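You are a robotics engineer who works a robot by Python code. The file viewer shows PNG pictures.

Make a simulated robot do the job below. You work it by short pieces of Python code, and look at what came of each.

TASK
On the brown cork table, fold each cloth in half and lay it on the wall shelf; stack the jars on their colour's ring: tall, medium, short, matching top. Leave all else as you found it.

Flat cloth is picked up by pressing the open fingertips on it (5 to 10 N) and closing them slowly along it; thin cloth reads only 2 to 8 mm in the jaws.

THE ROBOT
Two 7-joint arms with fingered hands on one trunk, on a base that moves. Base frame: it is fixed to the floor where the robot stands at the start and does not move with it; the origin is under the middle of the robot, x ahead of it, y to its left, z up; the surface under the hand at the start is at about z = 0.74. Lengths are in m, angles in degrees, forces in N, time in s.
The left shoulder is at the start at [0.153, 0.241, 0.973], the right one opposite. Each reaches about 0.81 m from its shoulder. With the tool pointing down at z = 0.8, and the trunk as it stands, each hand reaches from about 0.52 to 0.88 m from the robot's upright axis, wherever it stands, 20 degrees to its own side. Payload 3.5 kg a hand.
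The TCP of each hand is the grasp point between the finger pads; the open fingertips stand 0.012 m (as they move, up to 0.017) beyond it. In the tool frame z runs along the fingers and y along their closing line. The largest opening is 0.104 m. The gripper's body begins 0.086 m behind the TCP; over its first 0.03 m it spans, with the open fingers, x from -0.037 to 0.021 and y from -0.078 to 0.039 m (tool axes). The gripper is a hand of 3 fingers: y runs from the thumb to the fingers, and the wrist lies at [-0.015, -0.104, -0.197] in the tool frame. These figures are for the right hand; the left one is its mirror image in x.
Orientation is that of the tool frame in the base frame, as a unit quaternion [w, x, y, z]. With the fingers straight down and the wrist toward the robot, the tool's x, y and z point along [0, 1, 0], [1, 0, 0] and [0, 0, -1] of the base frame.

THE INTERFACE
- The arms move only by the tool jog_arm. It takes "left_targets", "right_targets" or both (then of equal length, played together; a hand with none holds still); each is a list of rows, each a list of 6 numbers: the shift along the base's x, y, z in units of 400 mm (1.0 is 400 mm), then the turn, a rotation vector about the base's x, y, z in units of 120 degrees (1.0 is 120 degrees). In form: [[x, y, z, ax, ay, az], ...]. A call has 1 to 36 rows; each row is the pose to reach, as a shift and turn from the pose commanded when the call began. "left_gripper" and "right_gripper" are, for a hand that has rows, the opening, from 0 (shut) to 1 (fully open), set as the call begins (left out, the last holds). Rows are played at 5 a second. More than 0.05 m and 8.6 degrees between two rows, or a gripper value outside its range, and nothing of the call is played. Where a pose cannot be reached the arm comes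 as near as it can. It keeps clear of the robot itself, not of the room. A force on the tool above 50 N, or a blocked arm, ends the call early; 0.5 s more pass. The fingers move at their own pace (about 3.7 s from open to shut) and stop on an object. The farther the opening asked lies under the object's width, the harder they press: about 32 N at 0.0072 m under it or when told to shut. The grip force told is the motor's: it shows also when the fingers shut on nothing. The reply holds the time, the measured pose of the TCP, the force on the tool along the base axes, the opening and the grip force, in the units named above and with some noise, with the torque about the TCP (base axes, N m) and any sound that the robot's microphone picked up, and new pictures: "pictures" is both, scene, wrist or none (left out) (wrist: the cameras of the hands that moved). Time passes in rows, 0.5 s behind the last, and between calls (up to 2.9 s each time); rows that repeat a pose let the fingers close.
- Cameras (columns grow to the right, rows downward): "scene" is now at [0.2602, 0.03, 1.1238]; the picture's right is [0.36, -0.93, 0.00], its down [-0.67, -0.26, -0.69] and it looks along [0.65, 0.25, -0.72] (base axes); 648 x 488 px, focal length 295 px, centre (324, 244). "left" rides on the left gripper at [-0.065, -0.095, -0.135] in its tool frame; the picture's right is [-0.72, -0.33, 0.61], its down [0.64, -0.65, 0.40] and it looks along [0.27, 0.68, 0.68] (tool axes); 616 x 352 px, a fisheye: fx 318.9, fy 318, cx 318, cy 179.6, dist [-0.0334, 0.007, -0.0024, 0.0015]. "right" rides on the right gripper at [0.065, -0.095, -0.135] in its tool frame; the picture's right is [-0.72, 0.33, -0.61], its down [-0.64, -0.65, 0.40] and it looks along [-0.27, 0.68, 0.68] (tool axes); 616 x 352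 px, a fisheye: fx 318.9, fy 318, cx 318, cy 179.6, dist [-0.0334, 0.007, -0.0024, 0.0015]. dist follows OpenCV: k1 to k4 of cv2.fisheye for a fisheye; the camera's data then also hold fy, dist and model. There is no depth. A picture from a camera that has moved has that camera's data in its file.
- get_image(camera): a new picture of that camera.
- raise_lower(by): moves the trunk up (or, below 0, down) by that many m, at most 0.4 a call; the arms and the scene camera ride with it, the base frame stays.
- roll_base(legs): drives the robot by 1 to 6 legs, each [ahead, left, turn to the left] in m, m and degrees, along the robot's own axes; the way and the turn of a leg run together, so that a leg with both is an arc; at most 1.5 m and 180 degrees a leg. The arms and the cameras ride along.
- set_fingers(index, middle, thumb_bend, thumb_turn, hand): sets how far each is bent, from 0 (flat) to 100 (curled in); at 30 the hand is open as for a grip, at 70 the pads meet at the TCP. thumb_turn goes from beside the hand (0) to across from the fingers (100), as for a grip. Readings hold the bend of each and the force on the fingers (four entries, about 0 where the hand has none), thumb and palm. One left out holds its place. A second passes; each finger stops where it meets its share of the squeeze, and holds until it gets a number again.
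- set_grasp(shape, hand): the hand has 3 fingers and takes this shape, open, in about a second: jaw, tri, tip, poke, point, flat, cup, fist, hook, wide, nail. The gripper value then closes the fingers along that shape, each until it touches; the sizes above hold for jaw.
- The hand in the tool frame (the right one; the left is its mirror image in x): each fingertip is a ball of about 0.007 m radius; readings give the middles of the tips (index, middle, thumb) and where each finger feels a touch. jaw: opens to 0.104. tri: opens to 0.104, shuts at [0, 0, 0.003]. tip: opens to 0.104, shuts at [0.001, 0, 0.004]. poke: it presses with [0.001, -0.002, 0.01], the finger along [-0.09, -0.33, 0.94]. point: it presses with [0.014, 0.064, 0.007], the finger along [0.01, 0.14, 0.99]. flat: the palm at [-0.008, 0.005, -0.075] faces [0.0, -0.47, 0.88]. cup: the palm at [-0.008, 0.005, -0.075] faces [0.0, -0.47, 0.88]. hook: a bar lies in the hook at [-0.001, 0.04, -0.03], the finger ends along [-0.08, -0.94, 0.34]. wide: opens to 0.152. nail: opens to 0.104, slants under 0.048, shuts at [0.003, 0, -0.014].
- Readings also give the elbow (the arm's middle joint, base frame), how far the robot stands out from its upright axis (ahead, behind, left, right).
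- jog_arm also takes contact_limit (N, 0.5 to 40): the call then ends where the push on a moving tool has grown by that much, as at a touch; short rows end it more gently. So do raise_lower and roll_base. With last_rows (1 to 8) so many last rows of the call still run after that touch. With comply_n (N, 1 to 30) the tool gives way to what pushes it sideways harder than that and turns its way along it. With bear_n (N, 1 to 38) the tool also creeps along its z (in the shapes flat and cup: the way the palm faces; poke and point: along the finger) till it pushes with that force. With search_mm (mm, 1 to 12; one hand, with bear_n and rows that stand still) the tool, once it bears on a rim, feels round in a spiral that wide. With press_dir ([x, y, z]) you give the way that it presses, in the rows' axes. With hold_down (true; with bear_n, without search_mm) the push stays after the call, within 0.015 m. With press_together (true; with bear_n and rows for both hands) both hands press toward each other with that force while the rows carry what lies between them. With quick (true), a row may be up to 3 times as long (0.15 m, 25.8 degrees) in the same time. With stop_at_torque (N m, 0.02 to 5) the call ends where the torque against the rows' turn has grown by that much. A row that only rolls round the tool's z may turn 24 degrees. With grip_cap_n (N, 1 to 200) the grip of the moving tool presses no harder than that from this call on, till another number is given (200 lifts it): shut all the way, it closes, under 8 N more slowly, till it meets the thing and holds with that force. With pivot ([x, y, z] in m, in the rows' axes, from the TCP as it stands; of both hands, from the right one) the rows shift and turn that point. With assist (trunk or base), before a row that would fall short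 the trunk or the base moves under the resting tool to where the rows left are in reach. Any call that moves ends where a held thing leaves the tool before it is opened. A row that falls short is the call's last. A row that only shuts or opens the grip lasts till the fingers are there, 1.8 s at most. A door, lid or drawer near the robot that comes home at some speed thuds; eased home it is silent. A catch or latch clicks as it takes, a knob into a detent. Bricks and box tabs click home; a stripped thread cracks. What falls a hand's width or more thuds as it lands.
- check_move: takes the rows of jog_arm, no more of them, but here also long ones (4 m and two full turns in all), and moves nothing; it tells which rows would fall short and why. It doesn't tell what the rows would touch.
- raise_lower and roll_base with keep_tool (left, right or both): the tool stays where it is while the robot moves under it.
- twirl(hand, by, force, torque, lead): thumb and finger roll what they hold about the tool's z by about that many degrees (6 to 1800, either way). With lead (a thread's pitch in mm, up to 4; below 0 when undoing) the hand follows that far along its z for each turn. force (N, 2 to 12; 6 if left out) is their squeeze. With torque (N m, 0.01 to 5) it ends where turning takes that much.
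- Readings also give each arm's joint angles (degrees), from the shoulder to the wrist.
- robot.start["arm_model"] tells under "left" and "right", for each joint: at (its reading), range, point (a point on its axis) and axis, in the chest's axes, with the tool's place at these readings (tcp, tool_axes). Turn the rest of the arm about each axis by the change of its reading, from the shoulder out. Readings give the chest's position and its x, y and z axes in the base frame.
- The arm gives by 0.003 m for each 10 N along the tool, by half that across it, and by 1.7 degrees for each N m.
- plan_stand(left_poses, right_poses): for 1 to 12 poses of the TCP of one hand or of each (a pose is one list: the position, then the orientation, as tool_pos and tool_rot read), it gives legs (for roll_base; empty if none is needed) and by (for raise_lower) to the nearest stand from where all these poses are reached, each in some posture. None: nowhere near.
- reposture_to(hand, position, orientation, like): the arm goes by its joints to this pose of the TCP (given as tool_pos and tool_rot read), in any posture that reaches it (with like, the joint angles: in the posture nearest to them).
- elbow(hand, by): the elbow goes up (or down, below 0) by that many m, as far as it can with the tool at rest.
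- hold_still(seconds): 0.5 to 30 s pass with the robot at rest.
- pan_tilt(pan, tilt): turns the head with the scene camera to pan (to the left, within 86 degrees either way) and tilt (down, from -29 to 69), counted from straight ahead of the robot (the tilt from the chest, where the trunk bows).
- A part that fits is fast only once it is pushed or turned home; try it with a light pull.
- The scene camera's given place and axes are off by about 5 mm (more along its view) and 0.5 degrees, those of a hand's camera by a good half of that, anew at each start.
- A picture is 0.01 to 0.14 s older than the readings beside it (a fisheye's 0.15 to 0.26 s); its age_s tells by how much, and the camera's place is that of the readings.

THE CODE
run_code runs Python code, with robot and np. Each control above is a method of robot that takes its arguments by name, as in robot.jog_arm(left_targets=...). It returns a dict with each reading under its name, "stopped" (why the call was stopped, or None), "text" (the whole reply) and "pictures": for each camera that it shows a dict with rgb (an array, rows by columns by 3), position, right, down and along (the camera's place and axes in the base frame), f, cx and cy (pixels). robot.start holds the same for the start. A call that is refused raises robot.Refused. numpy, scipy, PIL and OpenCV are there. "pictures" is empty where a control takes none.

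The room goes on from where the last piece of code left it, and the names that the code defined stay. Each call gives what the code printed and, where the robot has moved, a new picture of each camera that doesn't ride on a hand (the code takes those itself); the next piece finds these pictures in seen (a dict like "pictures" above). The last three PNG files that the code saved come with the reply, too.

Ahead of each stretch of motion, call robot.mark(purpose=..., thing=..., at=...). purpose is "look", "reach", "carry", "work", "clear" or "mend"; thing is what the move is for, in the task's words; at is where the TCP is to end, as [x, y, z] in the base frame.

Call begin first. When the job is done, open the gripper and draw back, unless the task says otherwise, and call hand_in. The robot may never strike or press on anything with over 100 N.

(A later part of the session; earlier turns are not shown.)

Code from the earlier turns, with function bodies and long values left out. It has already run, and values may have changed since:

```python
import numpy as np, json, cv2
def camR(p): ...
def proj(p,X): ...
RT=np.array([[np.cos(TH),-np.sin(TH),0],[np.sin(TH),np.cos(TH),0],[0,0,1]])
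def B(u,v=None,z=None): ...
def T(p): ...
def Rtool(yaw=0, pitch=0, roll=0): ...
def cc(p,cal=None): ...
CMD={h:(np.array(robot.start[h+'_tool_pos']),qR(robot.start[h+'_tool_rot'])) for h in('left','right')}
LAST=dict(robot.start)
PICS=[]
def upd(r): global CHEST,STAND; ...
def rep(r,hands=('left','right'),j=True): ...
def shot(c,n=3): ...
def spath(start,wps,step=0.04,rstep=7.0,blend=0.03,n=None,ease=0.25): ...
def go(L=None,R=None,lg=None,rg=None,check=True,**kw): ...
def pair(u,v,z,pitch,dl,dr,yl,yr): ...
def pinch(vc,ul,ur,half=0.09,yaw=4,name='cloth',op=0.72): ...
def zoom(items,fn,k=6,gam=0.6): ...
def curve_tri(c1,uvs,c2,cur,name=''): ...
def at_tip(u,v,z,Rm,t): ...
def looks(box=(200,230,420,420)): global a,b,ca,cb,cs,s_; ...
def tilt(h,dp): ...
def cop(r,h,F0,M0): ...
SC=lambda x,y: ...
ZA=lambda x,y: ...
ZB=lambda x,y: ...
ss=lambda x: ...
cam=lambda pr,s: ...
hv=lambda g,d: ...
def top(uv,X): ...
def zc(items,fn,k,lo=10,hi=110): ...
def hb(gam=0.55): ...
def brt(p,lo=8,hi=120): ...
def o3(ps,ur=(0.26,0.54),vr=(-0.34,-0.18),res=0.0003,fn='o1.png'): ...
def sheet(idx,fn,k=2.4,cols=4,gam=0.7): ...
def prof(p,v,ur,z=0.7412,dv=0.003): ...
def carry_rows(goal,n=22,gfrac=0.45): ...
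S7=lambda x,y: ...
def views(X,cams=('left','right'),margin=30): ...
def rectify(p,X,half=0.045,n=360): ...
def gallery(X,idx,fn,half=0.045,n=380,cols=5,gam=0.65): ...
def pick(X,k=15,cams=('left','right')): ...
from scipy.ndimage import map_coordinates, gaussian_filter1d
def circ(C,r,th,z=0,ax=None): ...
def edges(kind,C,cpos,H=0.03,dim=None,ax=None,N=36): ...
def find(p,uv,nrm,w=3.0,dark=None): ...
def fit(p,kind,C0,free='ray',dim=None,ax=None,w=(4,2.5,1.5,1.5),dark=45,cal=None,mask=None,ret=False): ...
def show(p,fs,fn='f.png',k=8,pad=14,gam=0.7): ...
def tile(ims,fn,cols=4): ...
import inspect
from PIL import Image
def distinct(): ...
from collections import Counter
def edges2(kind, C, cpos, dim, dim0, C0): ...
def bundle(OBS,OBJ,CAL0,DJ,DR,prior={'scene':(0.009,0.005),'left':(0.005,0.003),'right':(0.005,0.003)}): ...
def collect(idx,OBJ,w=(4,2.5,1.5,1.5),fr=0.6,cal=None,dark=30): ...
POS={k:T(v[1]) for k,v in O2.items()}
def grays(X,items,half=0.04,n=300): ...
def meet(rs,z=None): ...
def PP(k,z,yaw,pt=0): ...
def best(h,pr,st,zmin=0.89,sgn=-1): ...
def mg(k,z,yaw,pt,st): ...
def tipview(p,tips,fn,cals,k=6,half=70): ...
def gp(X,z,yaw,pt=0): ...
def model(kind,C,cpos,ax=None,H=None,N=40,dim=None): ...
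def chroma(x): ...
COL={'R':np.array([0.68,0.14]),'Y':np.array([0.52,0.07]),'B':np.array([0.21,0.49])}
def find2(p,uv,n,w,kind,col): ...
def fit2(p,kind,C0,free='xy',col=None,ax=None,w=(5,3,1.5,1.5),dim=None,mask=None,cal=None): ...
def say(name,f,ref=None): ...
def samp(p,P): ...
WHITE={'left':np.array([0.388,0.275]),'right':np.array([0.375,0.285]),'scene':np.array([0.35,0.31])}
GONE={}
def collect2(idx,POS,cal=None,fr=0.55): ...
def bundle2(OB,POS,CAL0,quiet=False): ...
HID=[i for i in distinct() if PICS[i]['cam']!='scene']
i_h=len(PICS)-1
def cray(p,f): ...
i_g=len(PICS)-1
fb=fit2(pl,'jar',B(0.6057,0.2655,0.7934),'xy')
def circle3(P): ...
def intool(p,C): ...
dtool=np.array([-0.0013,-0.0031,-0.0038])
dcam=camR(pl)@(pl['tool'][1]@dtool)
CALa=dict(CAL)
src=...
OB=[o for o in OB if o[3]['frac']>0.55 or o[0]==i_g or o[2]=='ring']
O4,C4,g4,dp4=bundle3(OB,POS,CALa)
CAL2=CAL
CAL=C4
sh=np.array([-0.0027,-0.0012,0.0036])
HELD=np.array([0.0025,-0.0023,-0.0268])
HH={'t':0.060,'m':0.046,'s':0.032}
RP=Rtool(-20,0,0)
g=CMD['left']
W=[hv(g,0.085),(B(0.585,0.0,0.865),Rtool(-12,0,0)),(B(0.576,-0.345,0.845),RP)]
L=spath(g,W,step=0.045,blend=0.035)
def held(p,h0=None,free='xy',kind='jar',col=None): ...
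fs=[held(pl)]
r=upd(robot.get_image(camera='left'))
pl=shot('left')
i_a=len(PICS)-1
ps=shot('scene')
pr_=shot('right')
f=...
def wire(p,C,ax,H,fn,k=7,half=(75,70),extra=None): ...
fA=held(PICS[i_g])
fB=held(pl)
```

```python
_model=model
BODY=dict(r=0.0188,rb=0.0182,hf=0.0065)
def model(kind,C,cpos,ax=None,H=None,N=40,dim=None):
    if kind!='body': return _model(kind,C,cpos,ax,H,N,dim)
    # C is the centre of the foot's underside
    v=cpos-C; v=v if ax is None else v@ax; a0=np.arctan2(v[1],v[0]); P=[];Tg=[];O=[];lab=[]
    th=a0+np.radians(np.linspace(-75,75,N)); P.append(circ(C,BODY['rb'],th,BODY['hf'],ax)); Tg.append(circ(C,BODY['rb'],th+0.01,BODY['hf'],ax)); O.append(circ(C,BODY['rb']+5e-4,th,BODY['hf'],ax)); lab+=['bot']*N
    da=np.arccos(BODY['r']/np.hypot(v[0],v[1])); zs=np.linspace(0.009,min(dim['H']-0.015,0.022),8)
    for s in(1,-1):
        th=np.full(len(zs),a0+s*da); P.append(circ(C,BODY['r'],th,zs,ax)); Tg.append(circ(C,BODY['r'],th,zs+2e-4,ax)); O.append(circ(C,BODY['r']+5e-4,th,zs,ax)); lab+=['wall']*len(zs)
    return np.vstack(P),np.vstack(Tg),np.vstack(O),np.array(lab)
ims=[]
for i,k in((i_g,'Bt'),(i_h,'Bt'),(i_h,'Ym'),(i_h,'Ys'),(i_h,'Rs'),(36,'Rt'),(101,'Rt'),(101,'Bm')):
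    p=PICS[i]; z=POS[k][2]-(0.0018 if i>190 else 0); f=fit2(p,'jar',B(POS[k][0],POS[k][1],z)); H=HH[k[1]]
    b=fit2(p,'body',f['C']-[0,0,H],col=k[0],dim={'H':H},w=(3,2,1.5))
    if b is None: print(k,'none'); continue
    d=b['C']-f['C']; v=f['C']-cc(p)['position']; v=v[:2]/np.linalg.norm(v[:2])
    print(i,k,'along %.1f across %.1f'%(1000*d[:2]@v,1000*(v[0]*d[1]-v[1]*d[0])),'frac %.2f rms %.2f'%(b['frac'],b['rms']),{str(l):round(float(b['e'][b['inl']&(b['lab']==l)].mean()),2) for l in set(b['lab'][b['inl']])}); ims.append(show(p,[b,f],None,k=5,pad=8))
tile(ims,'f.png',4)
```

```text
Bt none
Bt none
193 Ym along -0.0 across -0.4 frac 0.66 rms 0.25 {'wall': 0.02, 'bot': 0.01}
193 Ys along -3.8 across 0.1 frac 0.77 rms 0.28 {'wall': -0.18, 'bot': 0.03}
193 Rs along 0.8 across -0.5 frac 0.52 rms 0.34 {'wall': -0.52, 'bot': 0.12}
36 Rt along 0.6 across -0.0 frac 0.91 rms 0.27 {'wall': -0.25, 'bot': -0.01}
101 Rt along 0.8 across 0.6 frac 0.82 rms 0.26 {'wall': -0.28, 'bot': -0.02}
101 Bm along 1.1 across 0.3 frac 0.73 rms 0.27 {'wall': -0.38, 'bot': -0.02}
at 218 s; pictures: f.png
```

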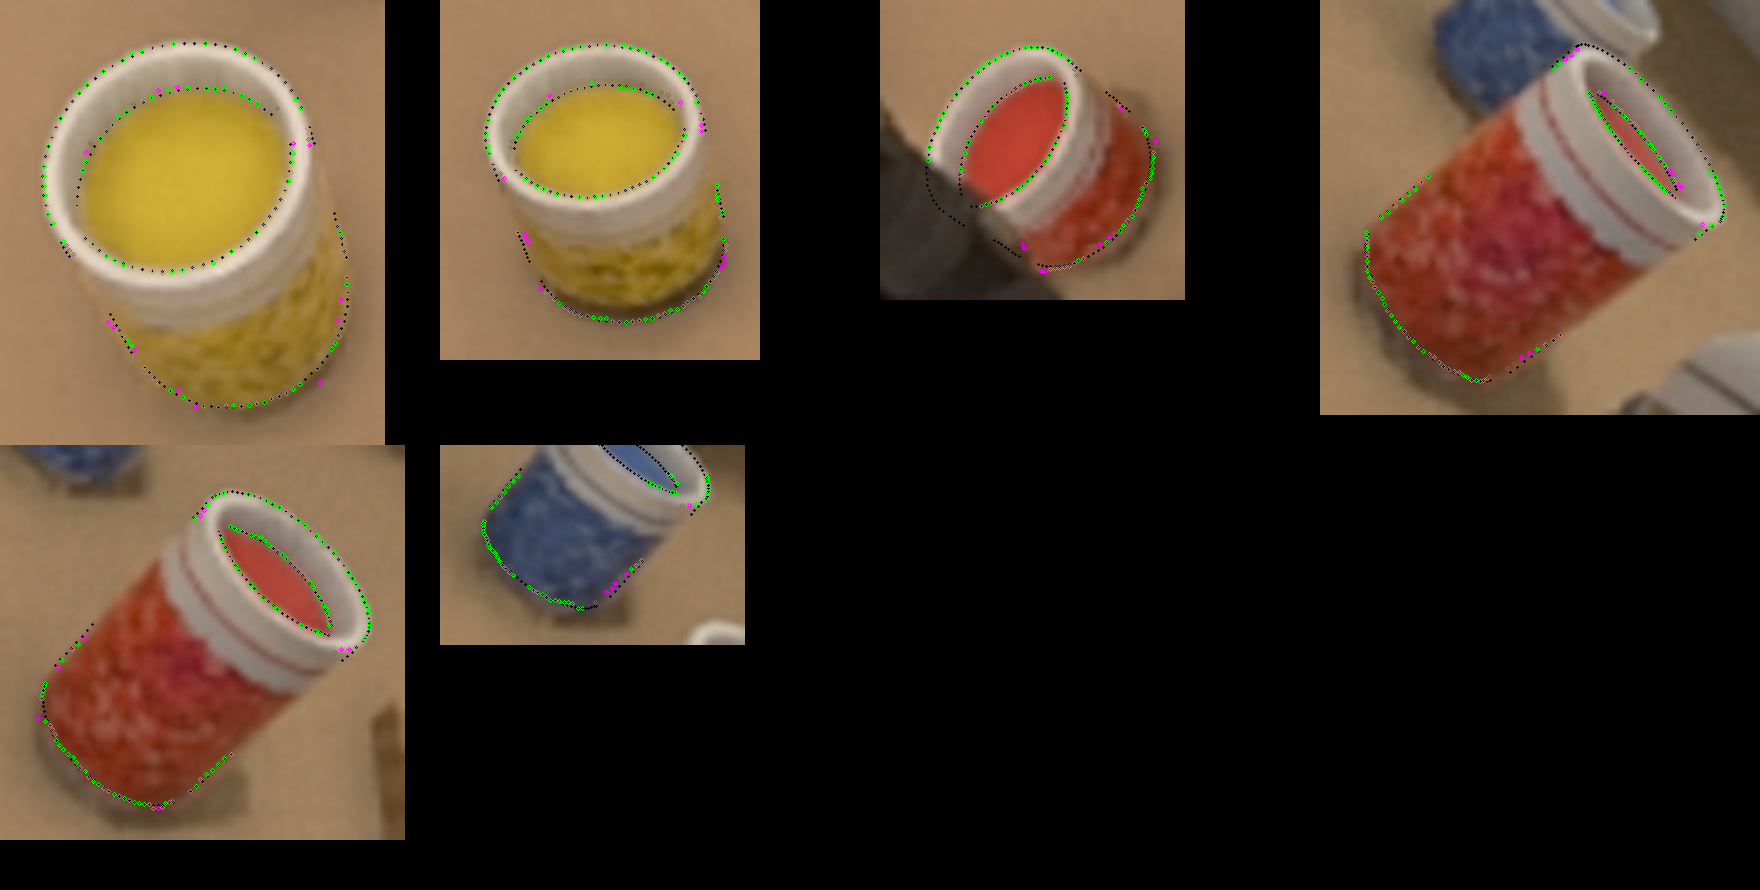

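```python
CORK={'left':np.array([0.455,0.215]),'right':np.array([0.435,0.23]),'scene':np.array([0.43,0.225])}
_find2=find2
def find2(p,uv,n,w,kind,col):
    if kind=='jar': return _find2(p,uv,n,w,kind,col)
    s=np.arange(-w-3,w+3.01,0.25); xy=(uv[:,None,:]+s[None,:,None]*n[:,None,:]).astype(np.float32)
    img=p.setdefault('lin',p['rgb'].astype(np.float32)); pr=cv2.remap(img,xy[...,0],xy[...,1],cv2.INTER_CUBIC).clip(0,255)
    ch=chroma(gaussian_filter1d(pr,1.0,axis=1)); ck=CORK[p['cam']]; dr=ck-COL[col]; dr/=np.linalg.norm(dr); F=lambda c:(c-ck)@dr
    lim={'B':0.16,'Y':0.09,'R':0.12}[col]
    ft=np.clip(F(ch),-lim,0.03); g=gaussian_filter1d(ft,2.5,axis=1,order=1)*4; mm=g*np.exp(-0.5*(s/(1.3*w))**2); mm[:,abs(s)>w]=-1
    k=mm.argmax(1); i=np.arange(len(uv)); off=np.zeros(len(uv)); ok=g[i,k]>0.008
    for j in i:
        kk=k[j]
        for it in range(2):
            a=pr[j,max(kk-7,0):max(kk-4,1)].mean(0); b=pr[j,min(kk+5,len(s)-1):kk+8].mean(0); d=b-a
            t=(pr[j]-a)@d/max(d@d,1e-6)-0.5; c=np.where((t[:-1]<=0)&(t[1:]>0))[0]; c=c[abs(c-kk)<=6]
            if not len(c): ok[j]=False; break
            kk=c[abs(c-kk).argmin()]; off[j]=s[kk]+0.25*(-t[kk])/(t[kk+1]-t[kk])
        if ok[j]:
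            fa_,fb_=F(chroma(a)),F(chroma(b)); wh=WHITE[p['cam']]
            ok[j]=fa_<-0.45*lim and fb_>fa_+0.3*lim and np.linalg.norm(d)>8 and not(b.max()<52 and np.linalg.norm(chroma(b)-wh)<0.045) and np.linalg.norm(chroma(a)-wh)>0.04
    h,w_=img.shape[:2]; ok&=(uv[:,0]>5)&(uv[:,0]<w_-5)&(uv[:,1]>5)&(uv[:,1]<h-5)
    return off,ok
BODY=dict(r=0.0186,rb=0.018,hf=0.007)
ims=[]
for i,k in((i_g,'Bt'),(i_h,'Bt'),(i_h,'Ym'),(i_h,'Rs'),(101,'Rt'),(101,'Bm')):
    p=PICS[i]; z=POS[k][2]-(0.0018 if i>190 else 0); f=fit2(p,'jar',B(POS[k][0],POS[k][1],z)); H=HH[k[1]]
    b=fit2(p,'body',f['C']-[0,0,H],col=k[0],dim={'H':H},w=(3,2,1.5))
    if b is None: print(k,'none'); continue
    d=b['C']-f['C']; v=f['C']-cc(p)['position']; v=v[:2]/np.linalg.norm(v[:2])
    print(i,k,'along %.1f across %.1f'%(1000*d[:2]@v,1000*(v[0]*d[1]-v[1]*d[0])),'frac %.2f rms %.2f'%(b['frac'],b['rms']))
def relate(pics,foot0,H,col,tgt,tkind,tcol,dz_sd=0.0012,fn='f.png',ax=None,hkind='body',ks={'left':5,'right':10,'scene':12}):
    """offset of the held part's foot from the target's top centre, from each camera and from all"""
    A=np.diag([0,0,1/dz_sd**2]); b_=np.array([0,0,(foot0[2]-tgt[2])/dz_sd**2]); ims=[]; out={}
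    for p in pics:
        c=cc(p); w=(6,4,2,1.5) if p['cam']=='left' else (3.5,2,1.5,1.2)
        fb=fit2(p,hkind,foot0,col=col,dim={'H':H} if hkind=='body' else None,w=w,ax=ax); ft=fit2(p,tkind,tgt,col=tcol,w=w)
        if fb is None or ft is None: print(p['cam'],'no fit',fb is None,ft is None); continue
        d=fb['C']-ft['C']; v=(fb['C']+ft['C'])/2-c['position']; D=np.linalg.norm(v); v/=D
        sd=0.0001+0.3*D/p['f']; Pm=(np.eye(3)-np.outer(v,v))/sd**2; A=A+Pm; b_=b_+Pm@d; out[p['cam']]=(fb,ft)
        print('%-5s foot-target'%p['cam'],np.round(1000*T(d),1),'target',np.round(T(ft['C']),4),'frac %.2f %.2f rms %.2f %.2f'%(fb['frac'],ft['frac'],fb['rms'],ft['rms']),'az %.0f el %.0f'%(np.degrees(np.arctan2(T(v)[1],T(v)[0])),np.degrees(np.arcsin(-v[2]))))
        ims.append(show(p,[fb,ft],None,k=ks[p['cam']],pad=8))
    d=np.linalg.solve(A,b_); print('all  ',np.round(1000*T(d),1),'sd',np.round(1000*np.sqrt(np.diag(RT.T@np.linalg.inv(A)@RT)),1))
    if fn and ims: tile(ims,fn,len(ims))
    return d,out
foot=pl['tool'][0]+pl['tool'][1]@np.array([0.0036,-0.0018,0.0332])
d,o=relate([pl,pr_,ps],foot,0.06,'B',B(*POS['rB']),'ring','B'); print('foot in tool',np.round(1000*intool(pl,o['left'][0]['C']),1))
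```

```text
194 Bt along -0.2 across -0.9 frac 0.41 rms 0.22
193 Bt along -0.6 across 0.2 frac 0.70 rms 0.25
193 Ym along -0.5 across -0.5 frac 0.77 rms 0.25
193 Rs along -0.6 across -0.7 frac 0.41 rms 0.36
101 Rt along -0.4 across 0.4 frac 0.86 rms 0.26
101 Bm along -1.6 across -0.0 frac 0.84 rms 0.23
left  foot-target [-1.3 63.4 53.4] target [ 0.5765 -0.405   0.7584] frac 0.61 0.79 rms 0.25 0.30 az -1 el 59
right foot-target [-1.1 62.8 53.4] target [ 0.5747 -0.4017  0.7584] frac 0.88 0.82 rms 0.15 0.35 az 44 el 47
scene foot-target [ 0.4 59.1 53.4] target [ 0.5734 -0.3997  0.7584] frac 1.00 0.63 rms 0.21 0.34 az -11 el 41
all   [-1.9 62.6 54.4] sd [0.5 0.3 0.7]
foot in tool [ 3.  -1.8 33.2]
at 218 s; pictures: none, as the robot has not moved
```

```python
FT=intool(pl,o['left'][0]['C']); TG=B(0.5764,-0.4049,0.7584)
def over(TG,FT,dz,R): return (TG+[0,0,dz]-R@FT,R)
H1=over(TG,FT,0.018,RP)
r=go(spath(CMD['left'],[hv(H1,0.022),H1],step=0.03,blend=0.03)); rep(r,('left',),j=False)
pl=shot('left'); ps=shot('scene'); pr_=shot('right')
foot=pl['tool'][0]+pl['tool'][1]@FT
d,o=relate([pl,pr_,ps],foot,0.06,'B',TG,'ring','B',ks={'left':5,'right':9,'scene':10}); print('foot in tool',np.round(1000*intool(pl,o['left'][0]['C']),1))
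```

```text
t 219.2 stopped: None
  left T [ 0.5769 -0.4081  0.8097] ypr [-20.2  -0.1   0.1] F [0.1, -0.2, -0.3] M [0.05, 0.01, 0.02] w 0.0291 gf 12.3 ff [6.1, 5.3, 0.0, 0.0, 11.2, 0.0]
  > left_touch : [[-0.0041, 0.0149, 0.0043], [0.0107, 0.0159, 0.0038], [0.0019, -0.0193, 0.0021]]
  > left joints allow a turn about the tool's z of : [80.0, -60.0]
left  foot-target [ 0.6 -3.3 18.1] target [ 0.5753 -0.4014  0.7584] frac 0.52 0.48 rms 0.20 0.30 az 15 el 56
right foot-target [-0.  -3.  18.1] target [ 0.5752 -0.4013  0.7584] frac 0.61 0.57 rms 0.25 0.22 az 39 el 50
scene foot-target [-0.3 -3.  18.1] target [ 0.5751 -0.4003  0.7584] frac 0.68 0.60 rms 0.24 0.35 az -16 el 42
all   [ 0.4 -3.2 18.1] sd [0.6 0.3 0.8]
foot in tool [ 2.8 -2.  33.2]
at 219 s; pictures: scene, f.png
```

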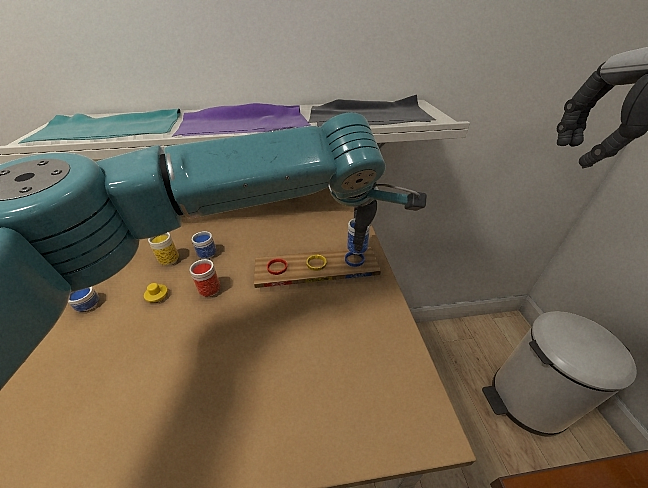

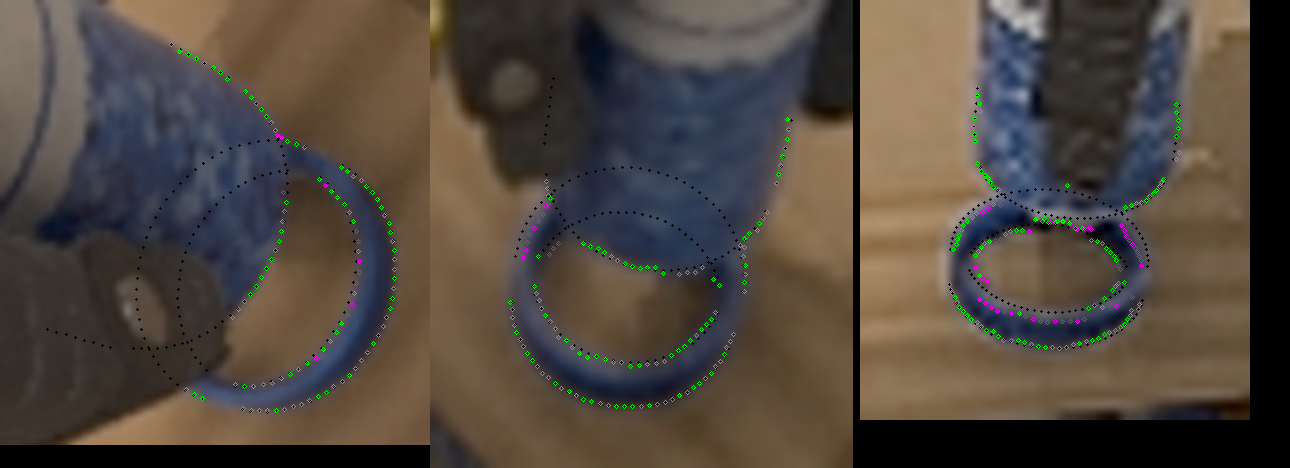

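```python
def settle(scene=True,right=True):
    global pl,ps,pr_
    r=upd(robot.hold_still(seconds=0.5)); pl=shot('left'); pl['ok']=True
    if scene: ps=shot('scene')
    if right: pr_=shot('right')
    return r
r=settle(); rep(r,('left',),j=False)
foot=pl['tool'][0]+pl['tool'][1]@FT
d,o=relate([pl,pr_,ps],foot,0.06,'B',B(*POS['rB']),'ring','B',ks={'left':5,'right':9,'scene':10},dz_sd=0.002); print('foot in tool',np.round(1000*intool(pl,o['left'][0]['C']),1)); held(pl); print(circle3(r['left_fingertips']))
```

```text
t 219.7 stopped: None
  left T [ 0.5769 -0.4081  0.8095] ypr [-20.2  -0.    0.2] F [-0.1, -0.1, -0.1] M [0.05, 0.01, 0.03] w 0.0291 gf 12.1 ff [6.1, 5.2, 0.1, 0.0, 11.2, 0.1]
  > left_mean force : [0.01, -0.21, -0.1]
  > left_touch : [[-0.0031, 0.0151, 0.0038], [0.0094, 0.016, 0.0041], [0.0024, -0.0204, 0.0033]]
  > right_mean force : [-0.7, -0.68, -0.23]
left  foot-target [-0.1 -4.  17.9] target [ 0.5759 -0.4008  0.7584] frac 0.54 0.49 rms 0.20 0.31 az 15 el 56
right foot-target [-0.1 -3.2 17.9] target [ 0.5753 -0.4013  0.7584] frac 0.62 0.51 rms 0.22 0.22 az 39 el 50
scene foot-target [-1.  -3.3 17.9] target [ 0.5749 -0.4     0.7584] frac 0.73 0.61 rms 0.28 0.35 az -16 el 42
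all   [-0.1 -3.8 17.8] sd [0.7 0.3 0.9]
foot in tool [ 2.7 -2.1 33.2]
held [  4.4  -1.  -26.8] frac 0.30 rms 0.24
(array([ 0.0045, -0.0021]), np.float64(0.024130292175358305))
at 220 s; pictures: scene, f.png
```

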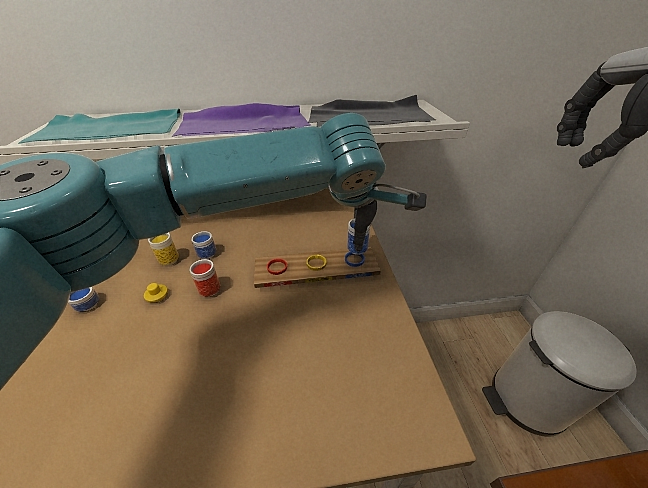

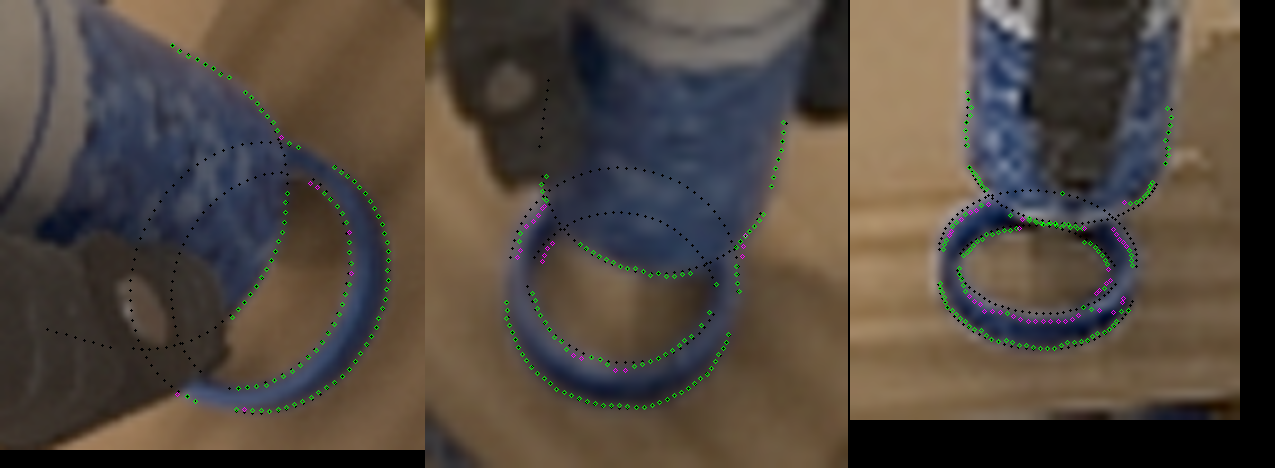

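```python
def lower(dxy,free,total,limit=3.0,fine=0.0015,R=None):
    g=CMD['left']; R=g[1] if R is None else R; n1=max(2,int(np.ceil(free/0.0045))); n2=int(np.ceil((total-free)/fine)); rows=[]
    for i in range(1,n1+1): rows.append((g[0]+np.r_[dxy[:2],0]*min(1,i/(n1-1))-[0,0,free*i/n1],R))
    for i in range(1,n2+1): rows.append((g[0]+np.r_[dxy[:2],0]-[0,0,free+(total-free)*i/n2],R))
    r=go(rows,contact_limit=limit); print('went down %.1f mm'%(1000*(g[0][2]-CMD['left'][0][2]))); rep(r,('left',),j=False); return r
r=lower(B(0.0002,0.0034,0),0.016,0.029,R=RP)
r=settle(); print(r['left_mean force'],np.round(T(CMD['left'][0]),4),r['left_fingertips'])
held(pl)
def look3(X,fn='f.png',half=0.05,n=500):
    ims=[(255*np.clip(rectify(p,X,half,n)[0]/220.,0,1)**0.7).astype(np.uint8) for p in(pl,pr_,ps)]; tile(ims,fn,3)
look3((0.575,-0.401,0.78))
```

```text
went down 26.5 mm
t 223.1 stopped: stopped in row 13 (left hand): the force on the tool changed by as much as was asked; the commanded pose now lies on the row's line, as far along as the tool got
  left T [ 0.5775 -0.4046  0.783 ] ypr [-19.9   0.1  -0.2] F [0.2, -0.2, 1.2] M [0.05, 0.05, 0.01] w 0.0296 gf 12.0 ff [6.1, 6.3, 0.0, 0.0, 11.7, 0.1]
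  > left_touch : [[-0.0039, 0.0143, 0.0036], [0.0105, 0.0159, 0.004], [0.0024, -0.0208, 0.0023]]
  > left joints allow a turn about the tool's z of : [80.0, -60.0]
  > stopped in row 13 (left hand) : the force on the tool changed by as much as was asked; the commanded pose now lies on the row's line, as far along as the tool got
[0.17, -0.14, 0.95] [ 0.5774 -0.4046  0.783 ] [[-0.0065, 0.0195, 0.0037], [0.0111, 0.0211, 0.0044], [0.0005, -0.0264, 0.0027]]
held [  3.7  -1.3 -26.8] frac 0.22 rms 0.27
at 224 s; pictures: scene, f.png
```

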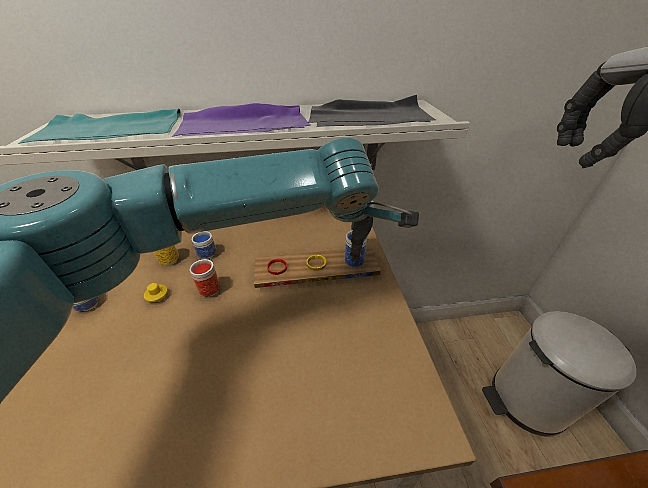

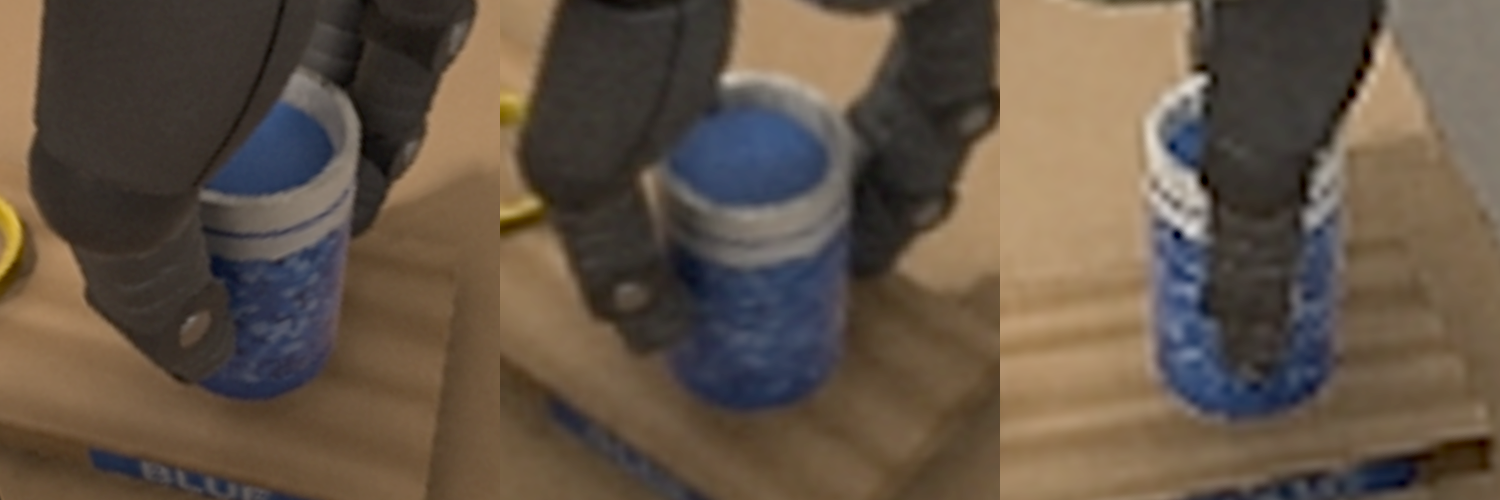

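```python
CAL=dict(CAL2); CAL['left']=(CAL2['left']+C4['left'])/2; CAL['right']=(CAL2['right']+C4['right'])/2
for k in POS: POS[k]=POS[k]+[0.0014,0.0006,-0.0018]
for k in('rR','rY','rB'): POS[k][2]=0.7578
HH={'t':0.0585,'m':0.0445,'s':0.0305}; BODY['hf']=0.0055; ZT=0.7397
GZ={'t':ZT+0.028,'m':ZT+0.023,'s':ZT+0.017,'k':ZT+0.0195}
def release(up,lg=0.54):
    g=CMD['left']; r=go([g],lg=lg); 
    if r['left_gripper_width']<lg*0.104-0.009: r=go([g],lg=lg)
    print('open',r['left_gripper_width'],r['left_finger_force'],r['t']); return g
def markT(purpose,thing,pr): robot.mark(purpose=purpose,thing=thing,at=[float(x) for x in pr[0]])
g=CMD['left']; markT('clear','tall blue jar',hv(g,0.06))
g=release(0.06)
G=gp(POS['Bm'],GZ['m'],-12); markT('reach','medium blue jar',G)
W=[hv(g,0.062),(B(0.625,-0.15,0.835),G[1]),hv(G,0.048),G]
L=spath(g,W,step=0.04,blend=[0.018,0.03,0.012]); print([tuple(np.round(T(x[0]),3)) for x in L])
r=go(L); rep(r,('left',),j=False); print(np.round(T(r['left_elbow']),3))
pl=shot('left'); ps=shot('scene'); pr_=shot('right')
f=fit2(pl,'jar',B(*POS['Bm'])); say('Bm',f,POS['Bm'])
for p in(pr_,ps): say(p['cam'],fit2(p,'jar',B(0.577,-0.4008,0.8098),w=(3,2,1.5)))
tile([show(pl,[f],None,k=5,pad=45)]+[(255*np.clip(rectify(p,(0.577,-0.401,0.78),0.05,500)[0]/220.,0,1)**0.7).astype(np.uint8) for p in(pr_,ps)],'f.png',3)
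```

```text
open 0.0547 0.1 224.9
[(np.float64(0.577), np.float64(-0.405), np.float64(0.789)), (np.float64(0.577), np.float64(-0.405), np.float64(0.805)), (np.float64(0.578), np.float64(-0.404), np.float64(0.833)), (np.float64(0.583), np.float64(-0.372), np.float64(0.844)), (np.float64(0.591), np.float64(-0.334), np.float64(0.842)), (np.float64(0.598), np.float64(-0.296), np.float64(0.841)), (np.float64(0.605), np.float64(-0.257), np.float64(0.839)), (np.float64(0.612), np.float64(-0.219), np.float64(0.838)), (np.float64(0.619), np.float64(-0.181), np.float64(0.836)), (np.float64(0.63), np.float64(-0.144), np.float64(0.83)), (np.float64(0.646), np.float64(-0.114), np.float64(0.815)), (np.float64(0.648), np.float64(-0.11), np.float64(0.788)), (np.float64(0.648), np.float64(-0.11), np.float64(0.771)), (np.float64(0.648), np.float64(-0.11), np.float64(0.766))]
t 228.1 stopped: None
  left T [ 0.6484 -0.1101  0.7661] ypr [-12.   -0.   -0.2] F [0.6, -0.2, 0.4] M [0.04, 0.11, -0.01] w 0.0549 gf 0.0 ff [0.0, 0.1, 0.0, 0.0, 0.0, 0.0]
  > left joints allow a turn about the tool's z of : [80.0, -110.0]
[0.356 0.129 0.971]
Bm [ 0.6462 -0.1082  0.7845] [-2.3 -0.7  0. ] frac 0.44 rms 0.29 tilt [0. 0.] {np.str_('far'): -0.17, np.str_('floor'): 0.1, np.str_('lip'): -0.03, np.str_('side'): -0.14}
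right [ 0.5769 -0.4004  0.8098]  frac 0.86 rms 0.18 tilt [0. 0.] {np.str_('far'): 0.08, np.str_('floor'): -0.05, np.str_('lip'): -0.16, np.str_('side'): -0.1}
scene [ 0.5768 -0.4001  0.8098]  frac 0.93 rms 0.17 tilt [0. 0.] {np.str_('far'): 0.11, np.str_('floor'): 0.16, np.str_('lip'): 0.0, np.str_('side'): -0.09}
at 228 s; pictures: scene
```

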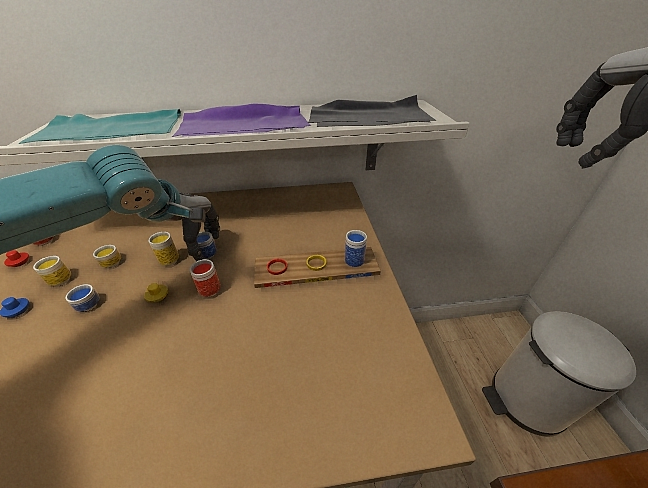

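```python
def grip(k,cap=12,wmin=0.024,wmax=0.04):
    global HELD,FT,CTR
    g=CMD['left']; GONE[k]=len(PICS)
    r=go([g]*3,lg=0.0,grip_cap_n=cap)
    if r['left_finger_force']<0.6*cap: r=upd(robot.hold_still(seconds=0.5))
    if r['left_finger_force']<0.6*cap: r=upd(robot.hold_still(seconds=0.5))
    ff=r['left_finger forces']; c,rad=circle3(r['left_fingertips'])
    print('grip t',r['t'],'w',r['left_gripper_width'],'gf',r['left_finger_force'],ff,'F',r['left_ft_force'],'centre',np.round(1000*c,1),round(1000*rad,1),'TCP',np.round(T(r['left_tool_pos']),4))
    assert wmin<r['left_gripper_width']<wmax and min(ff[0],ff[1])>0.8 and ff[4]>2
    zf=CMD['left'][0][2]-ZT; Rg=CMD['left'][1]; dn=Rg.T@np.array([0,0,-1.]); CTR=np.r_[c,0.0035]
    FT=CTR+dn*((CMD['left'][0]+Rg@CTR)[2]-ZT); HELD=FT-dn*(HH[k[1]] if k[1]!='k' else 0.024)
    return r
def measure(k,TG,tkind,fn='f.png',use=('left','right','scene')):
    r=settle(); H=HH[k[1]]; pr=pl['tool']
    fh=held(pl); c,rad=circle3(r['left_fingertips']); print('tips centre',np.round(1000*c,1),'FT',np.round(1000*FT,1),'F',r['left_mean force'])
    d,o=relate([p for p in(pl,pr_,ps) if p['cam'] in use],pr[0]+pr[1]@FT,H,k[0],TG,tkind,k[0],ks={'left':5,'right':8,'scene':9},fn=fn)
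    if 'left' in o: print('foot in tool',np.round(1000*intool(pl,o['left'][0]['C']),1))
    print('by map',np.round(1000*T(pr[0]+pr[1]@FT-TG),1))
    return d,o
r=grip('Bm')
TG=B(0.5769,-0.4003,0.8098); H1=over(TG,FT,0.020,RP); markT('carry','medium blue jar',hv(H1,-0.026))
g=CMD['left']; L=spath(g,[hv(g,0.045),(B(0.60,-0.29,H1[0][2]+0.012),RP),hv(H1,0.012),H1],step=0.04,blend=[0.025,0.04,0.012]); print([tuple(np.round(T(x[0]),3).tolist()) for x in L])
r=go(L); rep(r,('left',),j=False)
d,o=measure('Bm',TG,'jar')
```

```text
grip t 229.9 w 0.0316 gf 8.0 [5.0, 3.4, 0.0, 0.0, 7.9, 0.1] F [0.5, -0.4, 0.3] centre [ 2.2 -0.5] 23.7 TCP [ 0.6485 -0.1101  0.7658]
[(0.648, -0.11, 0.772), (0.648, -0.11, 0.792), (0.643, -0.129, 0.817), (0.633, -0.166, 0.828), (0.624, -0.202, 0.84), (0.614, -0.239, 0.852), (0.604, -0.276, 0.862), (0.595, -0.314, 0.867), (0.587, -0.353, 0.868), (0.58, -0.385, 0.868), (0.577, -0.403, 0.863), (0.577, -0.403, 0.856)]
t 232.7 stopped: None
  left T [ 0.5763 -0.4025  0.8554] ypr [-19.6  -0.    0.2] F [-0.1, -0.3, 0.1] M [0.06, 0.01, 0.04] w 0.0316 gf 8.7 ff [5.3, 3.4, 0.0, 0.1, 7.7, 0.0]
  > left_touch : [[-0.0035, 0.017, 0.0044], [0.0092, 0.0179, 0.0039], [-0.0001, -0.0186, 0.003]]
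  > left joints allow a turn about the tool's z of : [80.0, -60.0]
held [  2.4  -0.4 -18.4] frac 0.31 rms 0.26
tips centre [ 2.2 -0.5] FT [ 2.2 -0.5 26.1] F [0.02, -0.26, -0.03]
left  foot-target [-1.  -0.2 19.8] target [ 0.5768 -0.4003  0.8098] frac 0.29 0.38 rms 0.16 0.26 az 15 el 55
right foot-target [-0.3  0.1 19.8] target [ 0.5763 -0.4008  0.8098] frac 0.41 0.44 rms 0.10 0.23 az 39 el 45
scene foot-target [-0.8  0.5 19.8] target [ 0.5764 -0.4001  0.8098] frac 0.84 0.49 rms 0.21 0.24 az -15 el 37
all   [-0.6  0.  19.6] sd [0.6 0.3 0.7]
foot in tool [ 1.6 -1.1 26.1]
by map [-0.3  0.2 19.8]
at 233 s; pictures: scene, f.png
```

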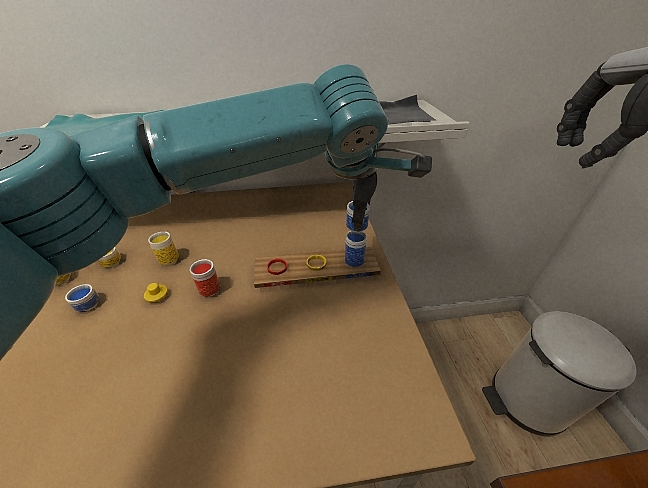

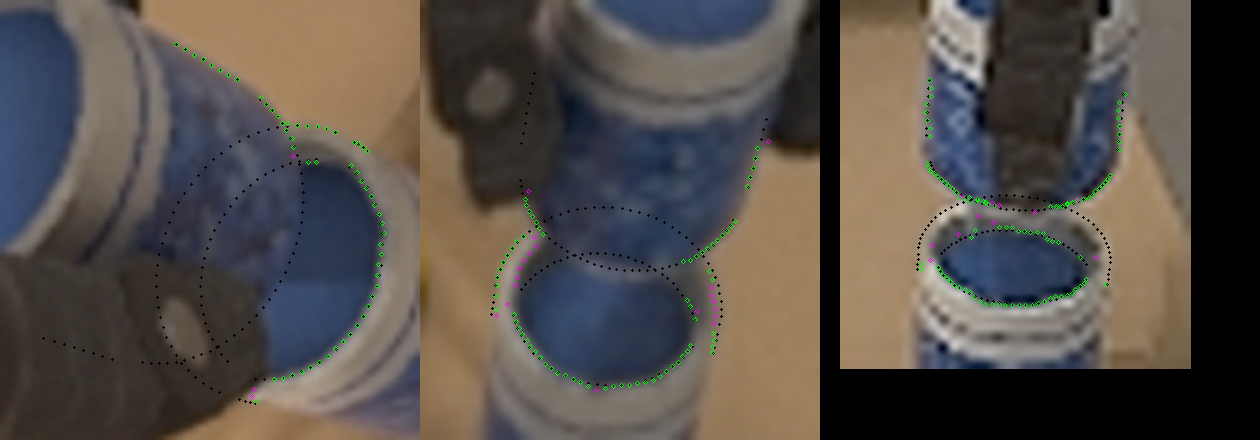

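```python
def seat(dxy,gap,lo=0.0038,R=None):
    z0=CMD['left'][0][2]; r=lower(B(dxy[0],dxy[1],0),gap-0.0035,gap+0.0085,R=RP if R is None else R); dz=z0-CMD['left'][0][2]
    print('depth in the rim %.1f mm'%(1000*(dz-gap))); assert dz-gap>lo and r['stopped'], 'not seated'
    return r
def onward(name,nxt,k,yaw,via,rim,pt=0,lg=0.54):
    g=CMD['left']; up=rim+0.026-g[0][2]; markT('clear',name,hv(g,up)); release(up,lg)
    G=gp(POS[k],GZ[k[1]],yaw,pt); markT('reach',nxt,G)
    W=[hv(g,up+0.008)]+[(B(*v),G[1]) for v in via]+[hv(G,POS[k][2]+0.034-G[0][2]),G]
    L=spath(g,W,step=0.04,blend=[0.016]+[0.04]*len(via)+[0.016]); print([tuple(np.round(T(x[0]),3).tolist()) for x in L])
    r=go(L); rep(r,('left',),j=False); print('elbow',np.round(T(r['left_elbow']),3)); return r
def stackcheck(X,k,kind='jar',half=0.07,zc_=None):
    global pl,ps,pr_
    pl=shot('left'); ps=shot('scene'); pr_=shot('right'); rs=[]
    for p in(pr_,ps):
        f=fit2(p,kind,B(*X),w=(4,2.5,1.5),col=k[0]); say(p['cam'],f,np.array(X))
        if f: rs.append(cray(p,f))
    if len(rs)==2: print('both',meet(rs))
    zc_=zc_ or (X[2]+0.75)/2
    tile([cv2.resize((255*np.clip(pl['rgb'][130:330,250:450]/220.,0,1)**0.7).astype(np.uint8),(600,600),interpolation=cv2.INTER_CUBIC)]+[(255*np.clip(rectify(p,(X[0],X[1],zc_),half,600)[0]/220.,0,1)**0.7).astype(np.uint8) for p in(pr_,ps)],'f.png',3)
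r=seat((0.0004,-0.0001),0.0198)
rim=CMD['left'][0][2]-HELD[2]; print('rim',rim)
r=onward('medium blue jar','short blue jar','Bs',-25,[(0.555,-0.05,0.845)],rim)
stackcheck((0.5768,-0.4003,rim),'Bm')
f=fit2(pl,'jar',B(*POS['Bs'])); say('Bs',f,POS['Bs'])
```

```text
went down 25.3 mm
t 236.3 stopped: stopped in row 12 (left hand): the force on the tool changed by as much as was asked; the commanded pose now lies on the row's line, as far along as the tool got
  left T [ 0.5768 -0.4026  0.8304] ypr [-20.1   0.1   0.1] F [0.2, -0.2, 1.2] M [0.07, 0.03, 0.01] w 0.0309 gf 10.4 ff [5.0, 3.7, 0.0, 0.1, 8.6, 0.0]
  > left_touch : [[-0.0042, 0.0173, 0.0034], [0.009, 0.0176, 0.0048], [0.0, -0.0196, 0.0035]]
  > left joints allow a turn about the tool's z of : [80.0, -60.0]
  > stopped in row 12 (left hand) : the force on the tool changed by as much as was asked; the commanded pose now lies on the row's line, as far along as the tool got
depth in the rim 5.5 mm
rim 0.8488059626329507
open 0.0554 0.0 237.8
[(0.577, -0.403, 0.834), (0.577, -0.403, 0.846), (0.577, -0.403, 0.865), (0.576, -0.387, 0.881), (0.574, -0.353, 0.878), (0.571, -0.316, 0.873), (0.569, -0.278, 0.869), (0.567, -0.24, 0.865), (0.564, -0.202, 0.861), (0.562, -0.164, 0.857), (0.56, -0.127, 0.853), (0.557, -0.089, 0.849), (0.555, -0.051, 0.843), (0.551, -0.015, 0.833), (0.547, 0.021, 0.821), (0.543, 0.054, 0.811), (0.541, 0.072, 0.794), (0.541, 0.073, 0.775), (0.541, 0.073, 0.764), (0.541, 0.073, 0.76)]
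t 242.1 stopped: None
  left T [0.5408 0.0727 0.7593] ypr [-25.1  -0.3  -0.2] F [0.4, 0.1, 0.3] M [0.02, 0.08, -0.01] w 0.0559 gf 0.2 ff [0.0, 0.0, 0.0, 0.0, 0.1, 0.0]
  > left joints allow a turn about the tool's z of : [160.0, -170.0]
elbow [0.201 0.251 0.972]
right [ 0.5767 -0.4003  0.8488] [-0.1 -0.   0. ] frac 0.91 rms 0.20 tilt [0. 0.] {np.str_('far'): 0.08, np.str_('floor'): 0.03, np.str_('lip'): -0.14, np.str_('side'): -0.24}
scene [ 0.5767 -0.3997  0.8488] [-0.1  0.6  0. ] frac 0.92 rms 0.21 tilt [0. 0.] {np.str_('far'): 0.1, np.str_('floor'): 0.12, np.str_('lip'): 0.01, np.str_('side'): -0.25}
both (array([ 0.5773, -0.3999,  0.8483]), array([0.1, 0.1]))
Bs [0.5373 0.0743 0.7706] [-4.9 -0.6  0. ] frac 0.39 rms 0.29 tilt [0. 0.] {np.str_('far'): -0.06, np.str_('floor'): 0.43, np.str_('lip'): 0.02, np.str_('side'): 0.1}
at 242 s; pictures: scene, f.png
```

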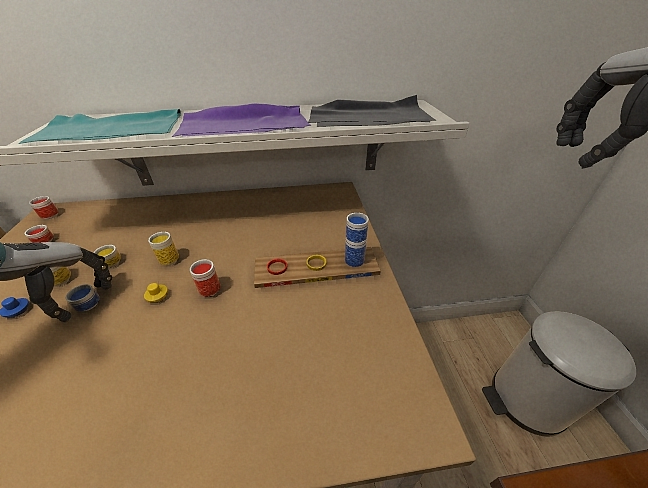

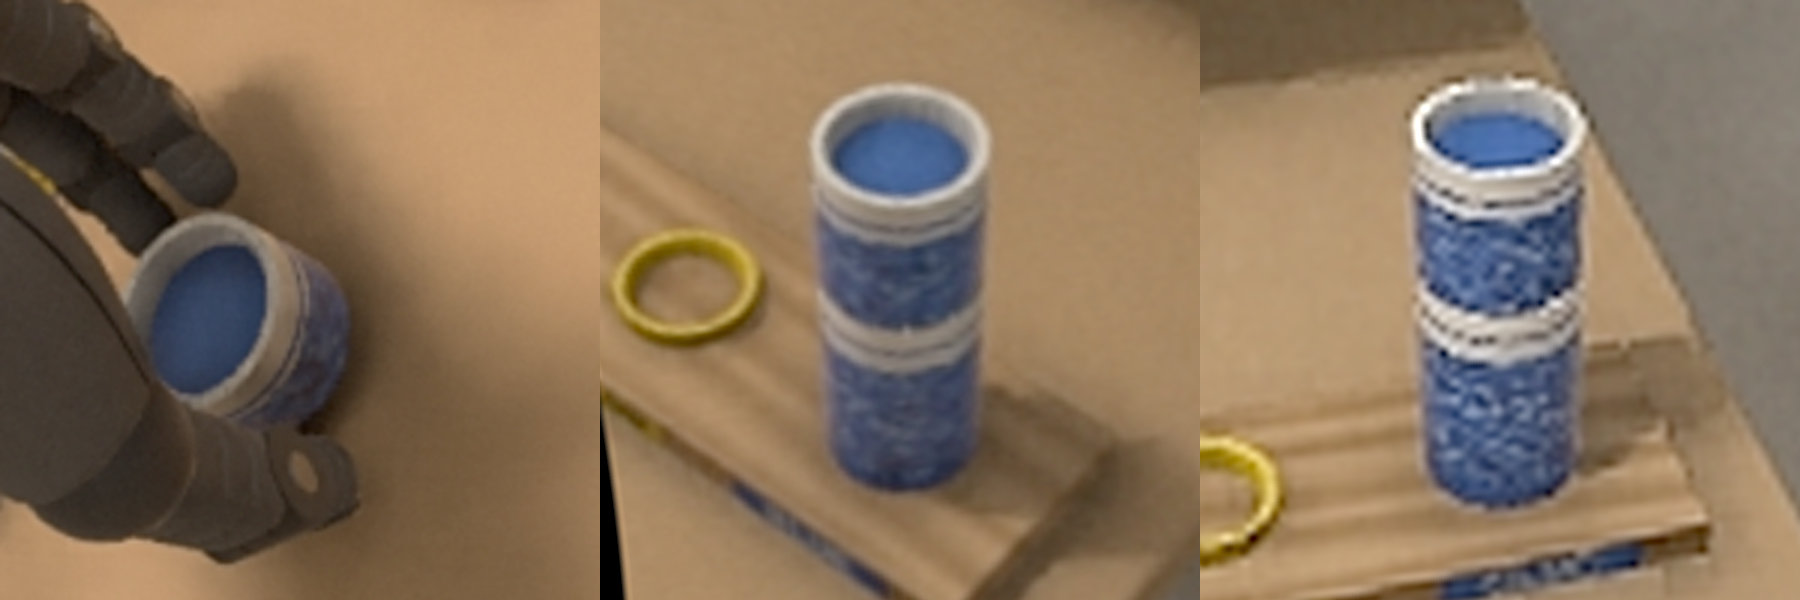

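```python
r=grip('Bs')
TG=B(0.5769,-0.4002,0.8486); H1=over(TG,FT,0.020,RP); markT('carry','short blue jar',hv(H1,-0.026))
g=CMD['left']; L=spath(g,[hv(g,0.06),(B(0.56,-0.10,0.868),RP),(B(0.574,-0.34,H1[0][2]+0.012),RP),hv(H1,0.012),H1],step=0.042,blend=[0.035,0.05,0.03,0.012]); print([tuple(np.round(T(x[0]),3).tolist()) for x in L])
r=go(L); rep(r,('left',),j=False)
d,o=measure('Bs',TG,'jar')
```

```text
grip t 244.1 w 0.0304 gf 11.9 [6.9, 4.8, 0.1, 0.0, 11.1, 0.1] F [0.3, -0.1, 0.3] centre [ 3.6 -1.3] 23.6 TCP [0.5408 0.0726 0.7596]
[(0.541, 0.073, 0.764), (0.541, 0.073, 0.778), (0.541, 0.071, 0.8), (0.543, 0.052, 0.824), (0.547, 0.015, 0.836), (0.552, -0.024, 0.847), (0.556, -0.062, 0.857), (0.56, -0.102, 0.867), (0.562, -0.142, 0.874), (0.565, -0.182, 0.879), (0.567, -0.222, 0.884), (0.569, -0.262, 0.89), (0.572, -0.302, 0.895), (0.574, -0.341, 0.9), (0.575, -0.372, 0.9), (0.576, -0.395, 0.9), (0.577, -0.404, 0.893), (0.577, -0.404, 0.888)]
t 248.1 stopped: None
  left T [ 0.5771 -0.4038  0.8883] ypr [-20.4   0.2   0.3] F [0.5, -0.5, 0.1] M [0.11, 0.1, 0.02] w 0.0304 gf 12.0 ff [7.4, 4.6, 0.0, 0.1, 11.6, 0.1]
  > left_touch : [[-0.0045, 0.0165, 0.0043], [0.0091, 0.0165, 0.004], [-0.0002, -0.0203, 0.0032]]
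  > left joints allow a turn about the tool's z of : [70.0, -50.0]
held [  1.7  -1.4 -10.6] frac 0.31 rms 0.29
tips centre [ 1.9 -1.1] FT [ 3.6 -1.3 19.9] F [0.38, -0.35, 0.18]
left  foot-target [-0.9 -2.1 19.8] target [ 0.577  -0.3998  0.8486] frac 0.29 0.31 rms 0.16 0.29 az 14 el 54
right foot-target [-0.4 -1.8 19.8] target [ 0.5765 -0.4006  0.8486] frac 0.34 0.32 rms 0.12 0.21 az 39 el 41
scene foot-target [-0.9 -1.3 19.8] target [ 0.5762 -0.3997  0.8486] frac 0.61 0.42 rms 0.19 0.23 az -15 el 34
all   [-0.6 -1.9 19.6] sd [0.5 0.3 0.6]
foot in tool [ 1.2 -1.7 19.9]
by map [ 0.4  0.4 19.8]
at 249 s; pictures: scene, f.png
```

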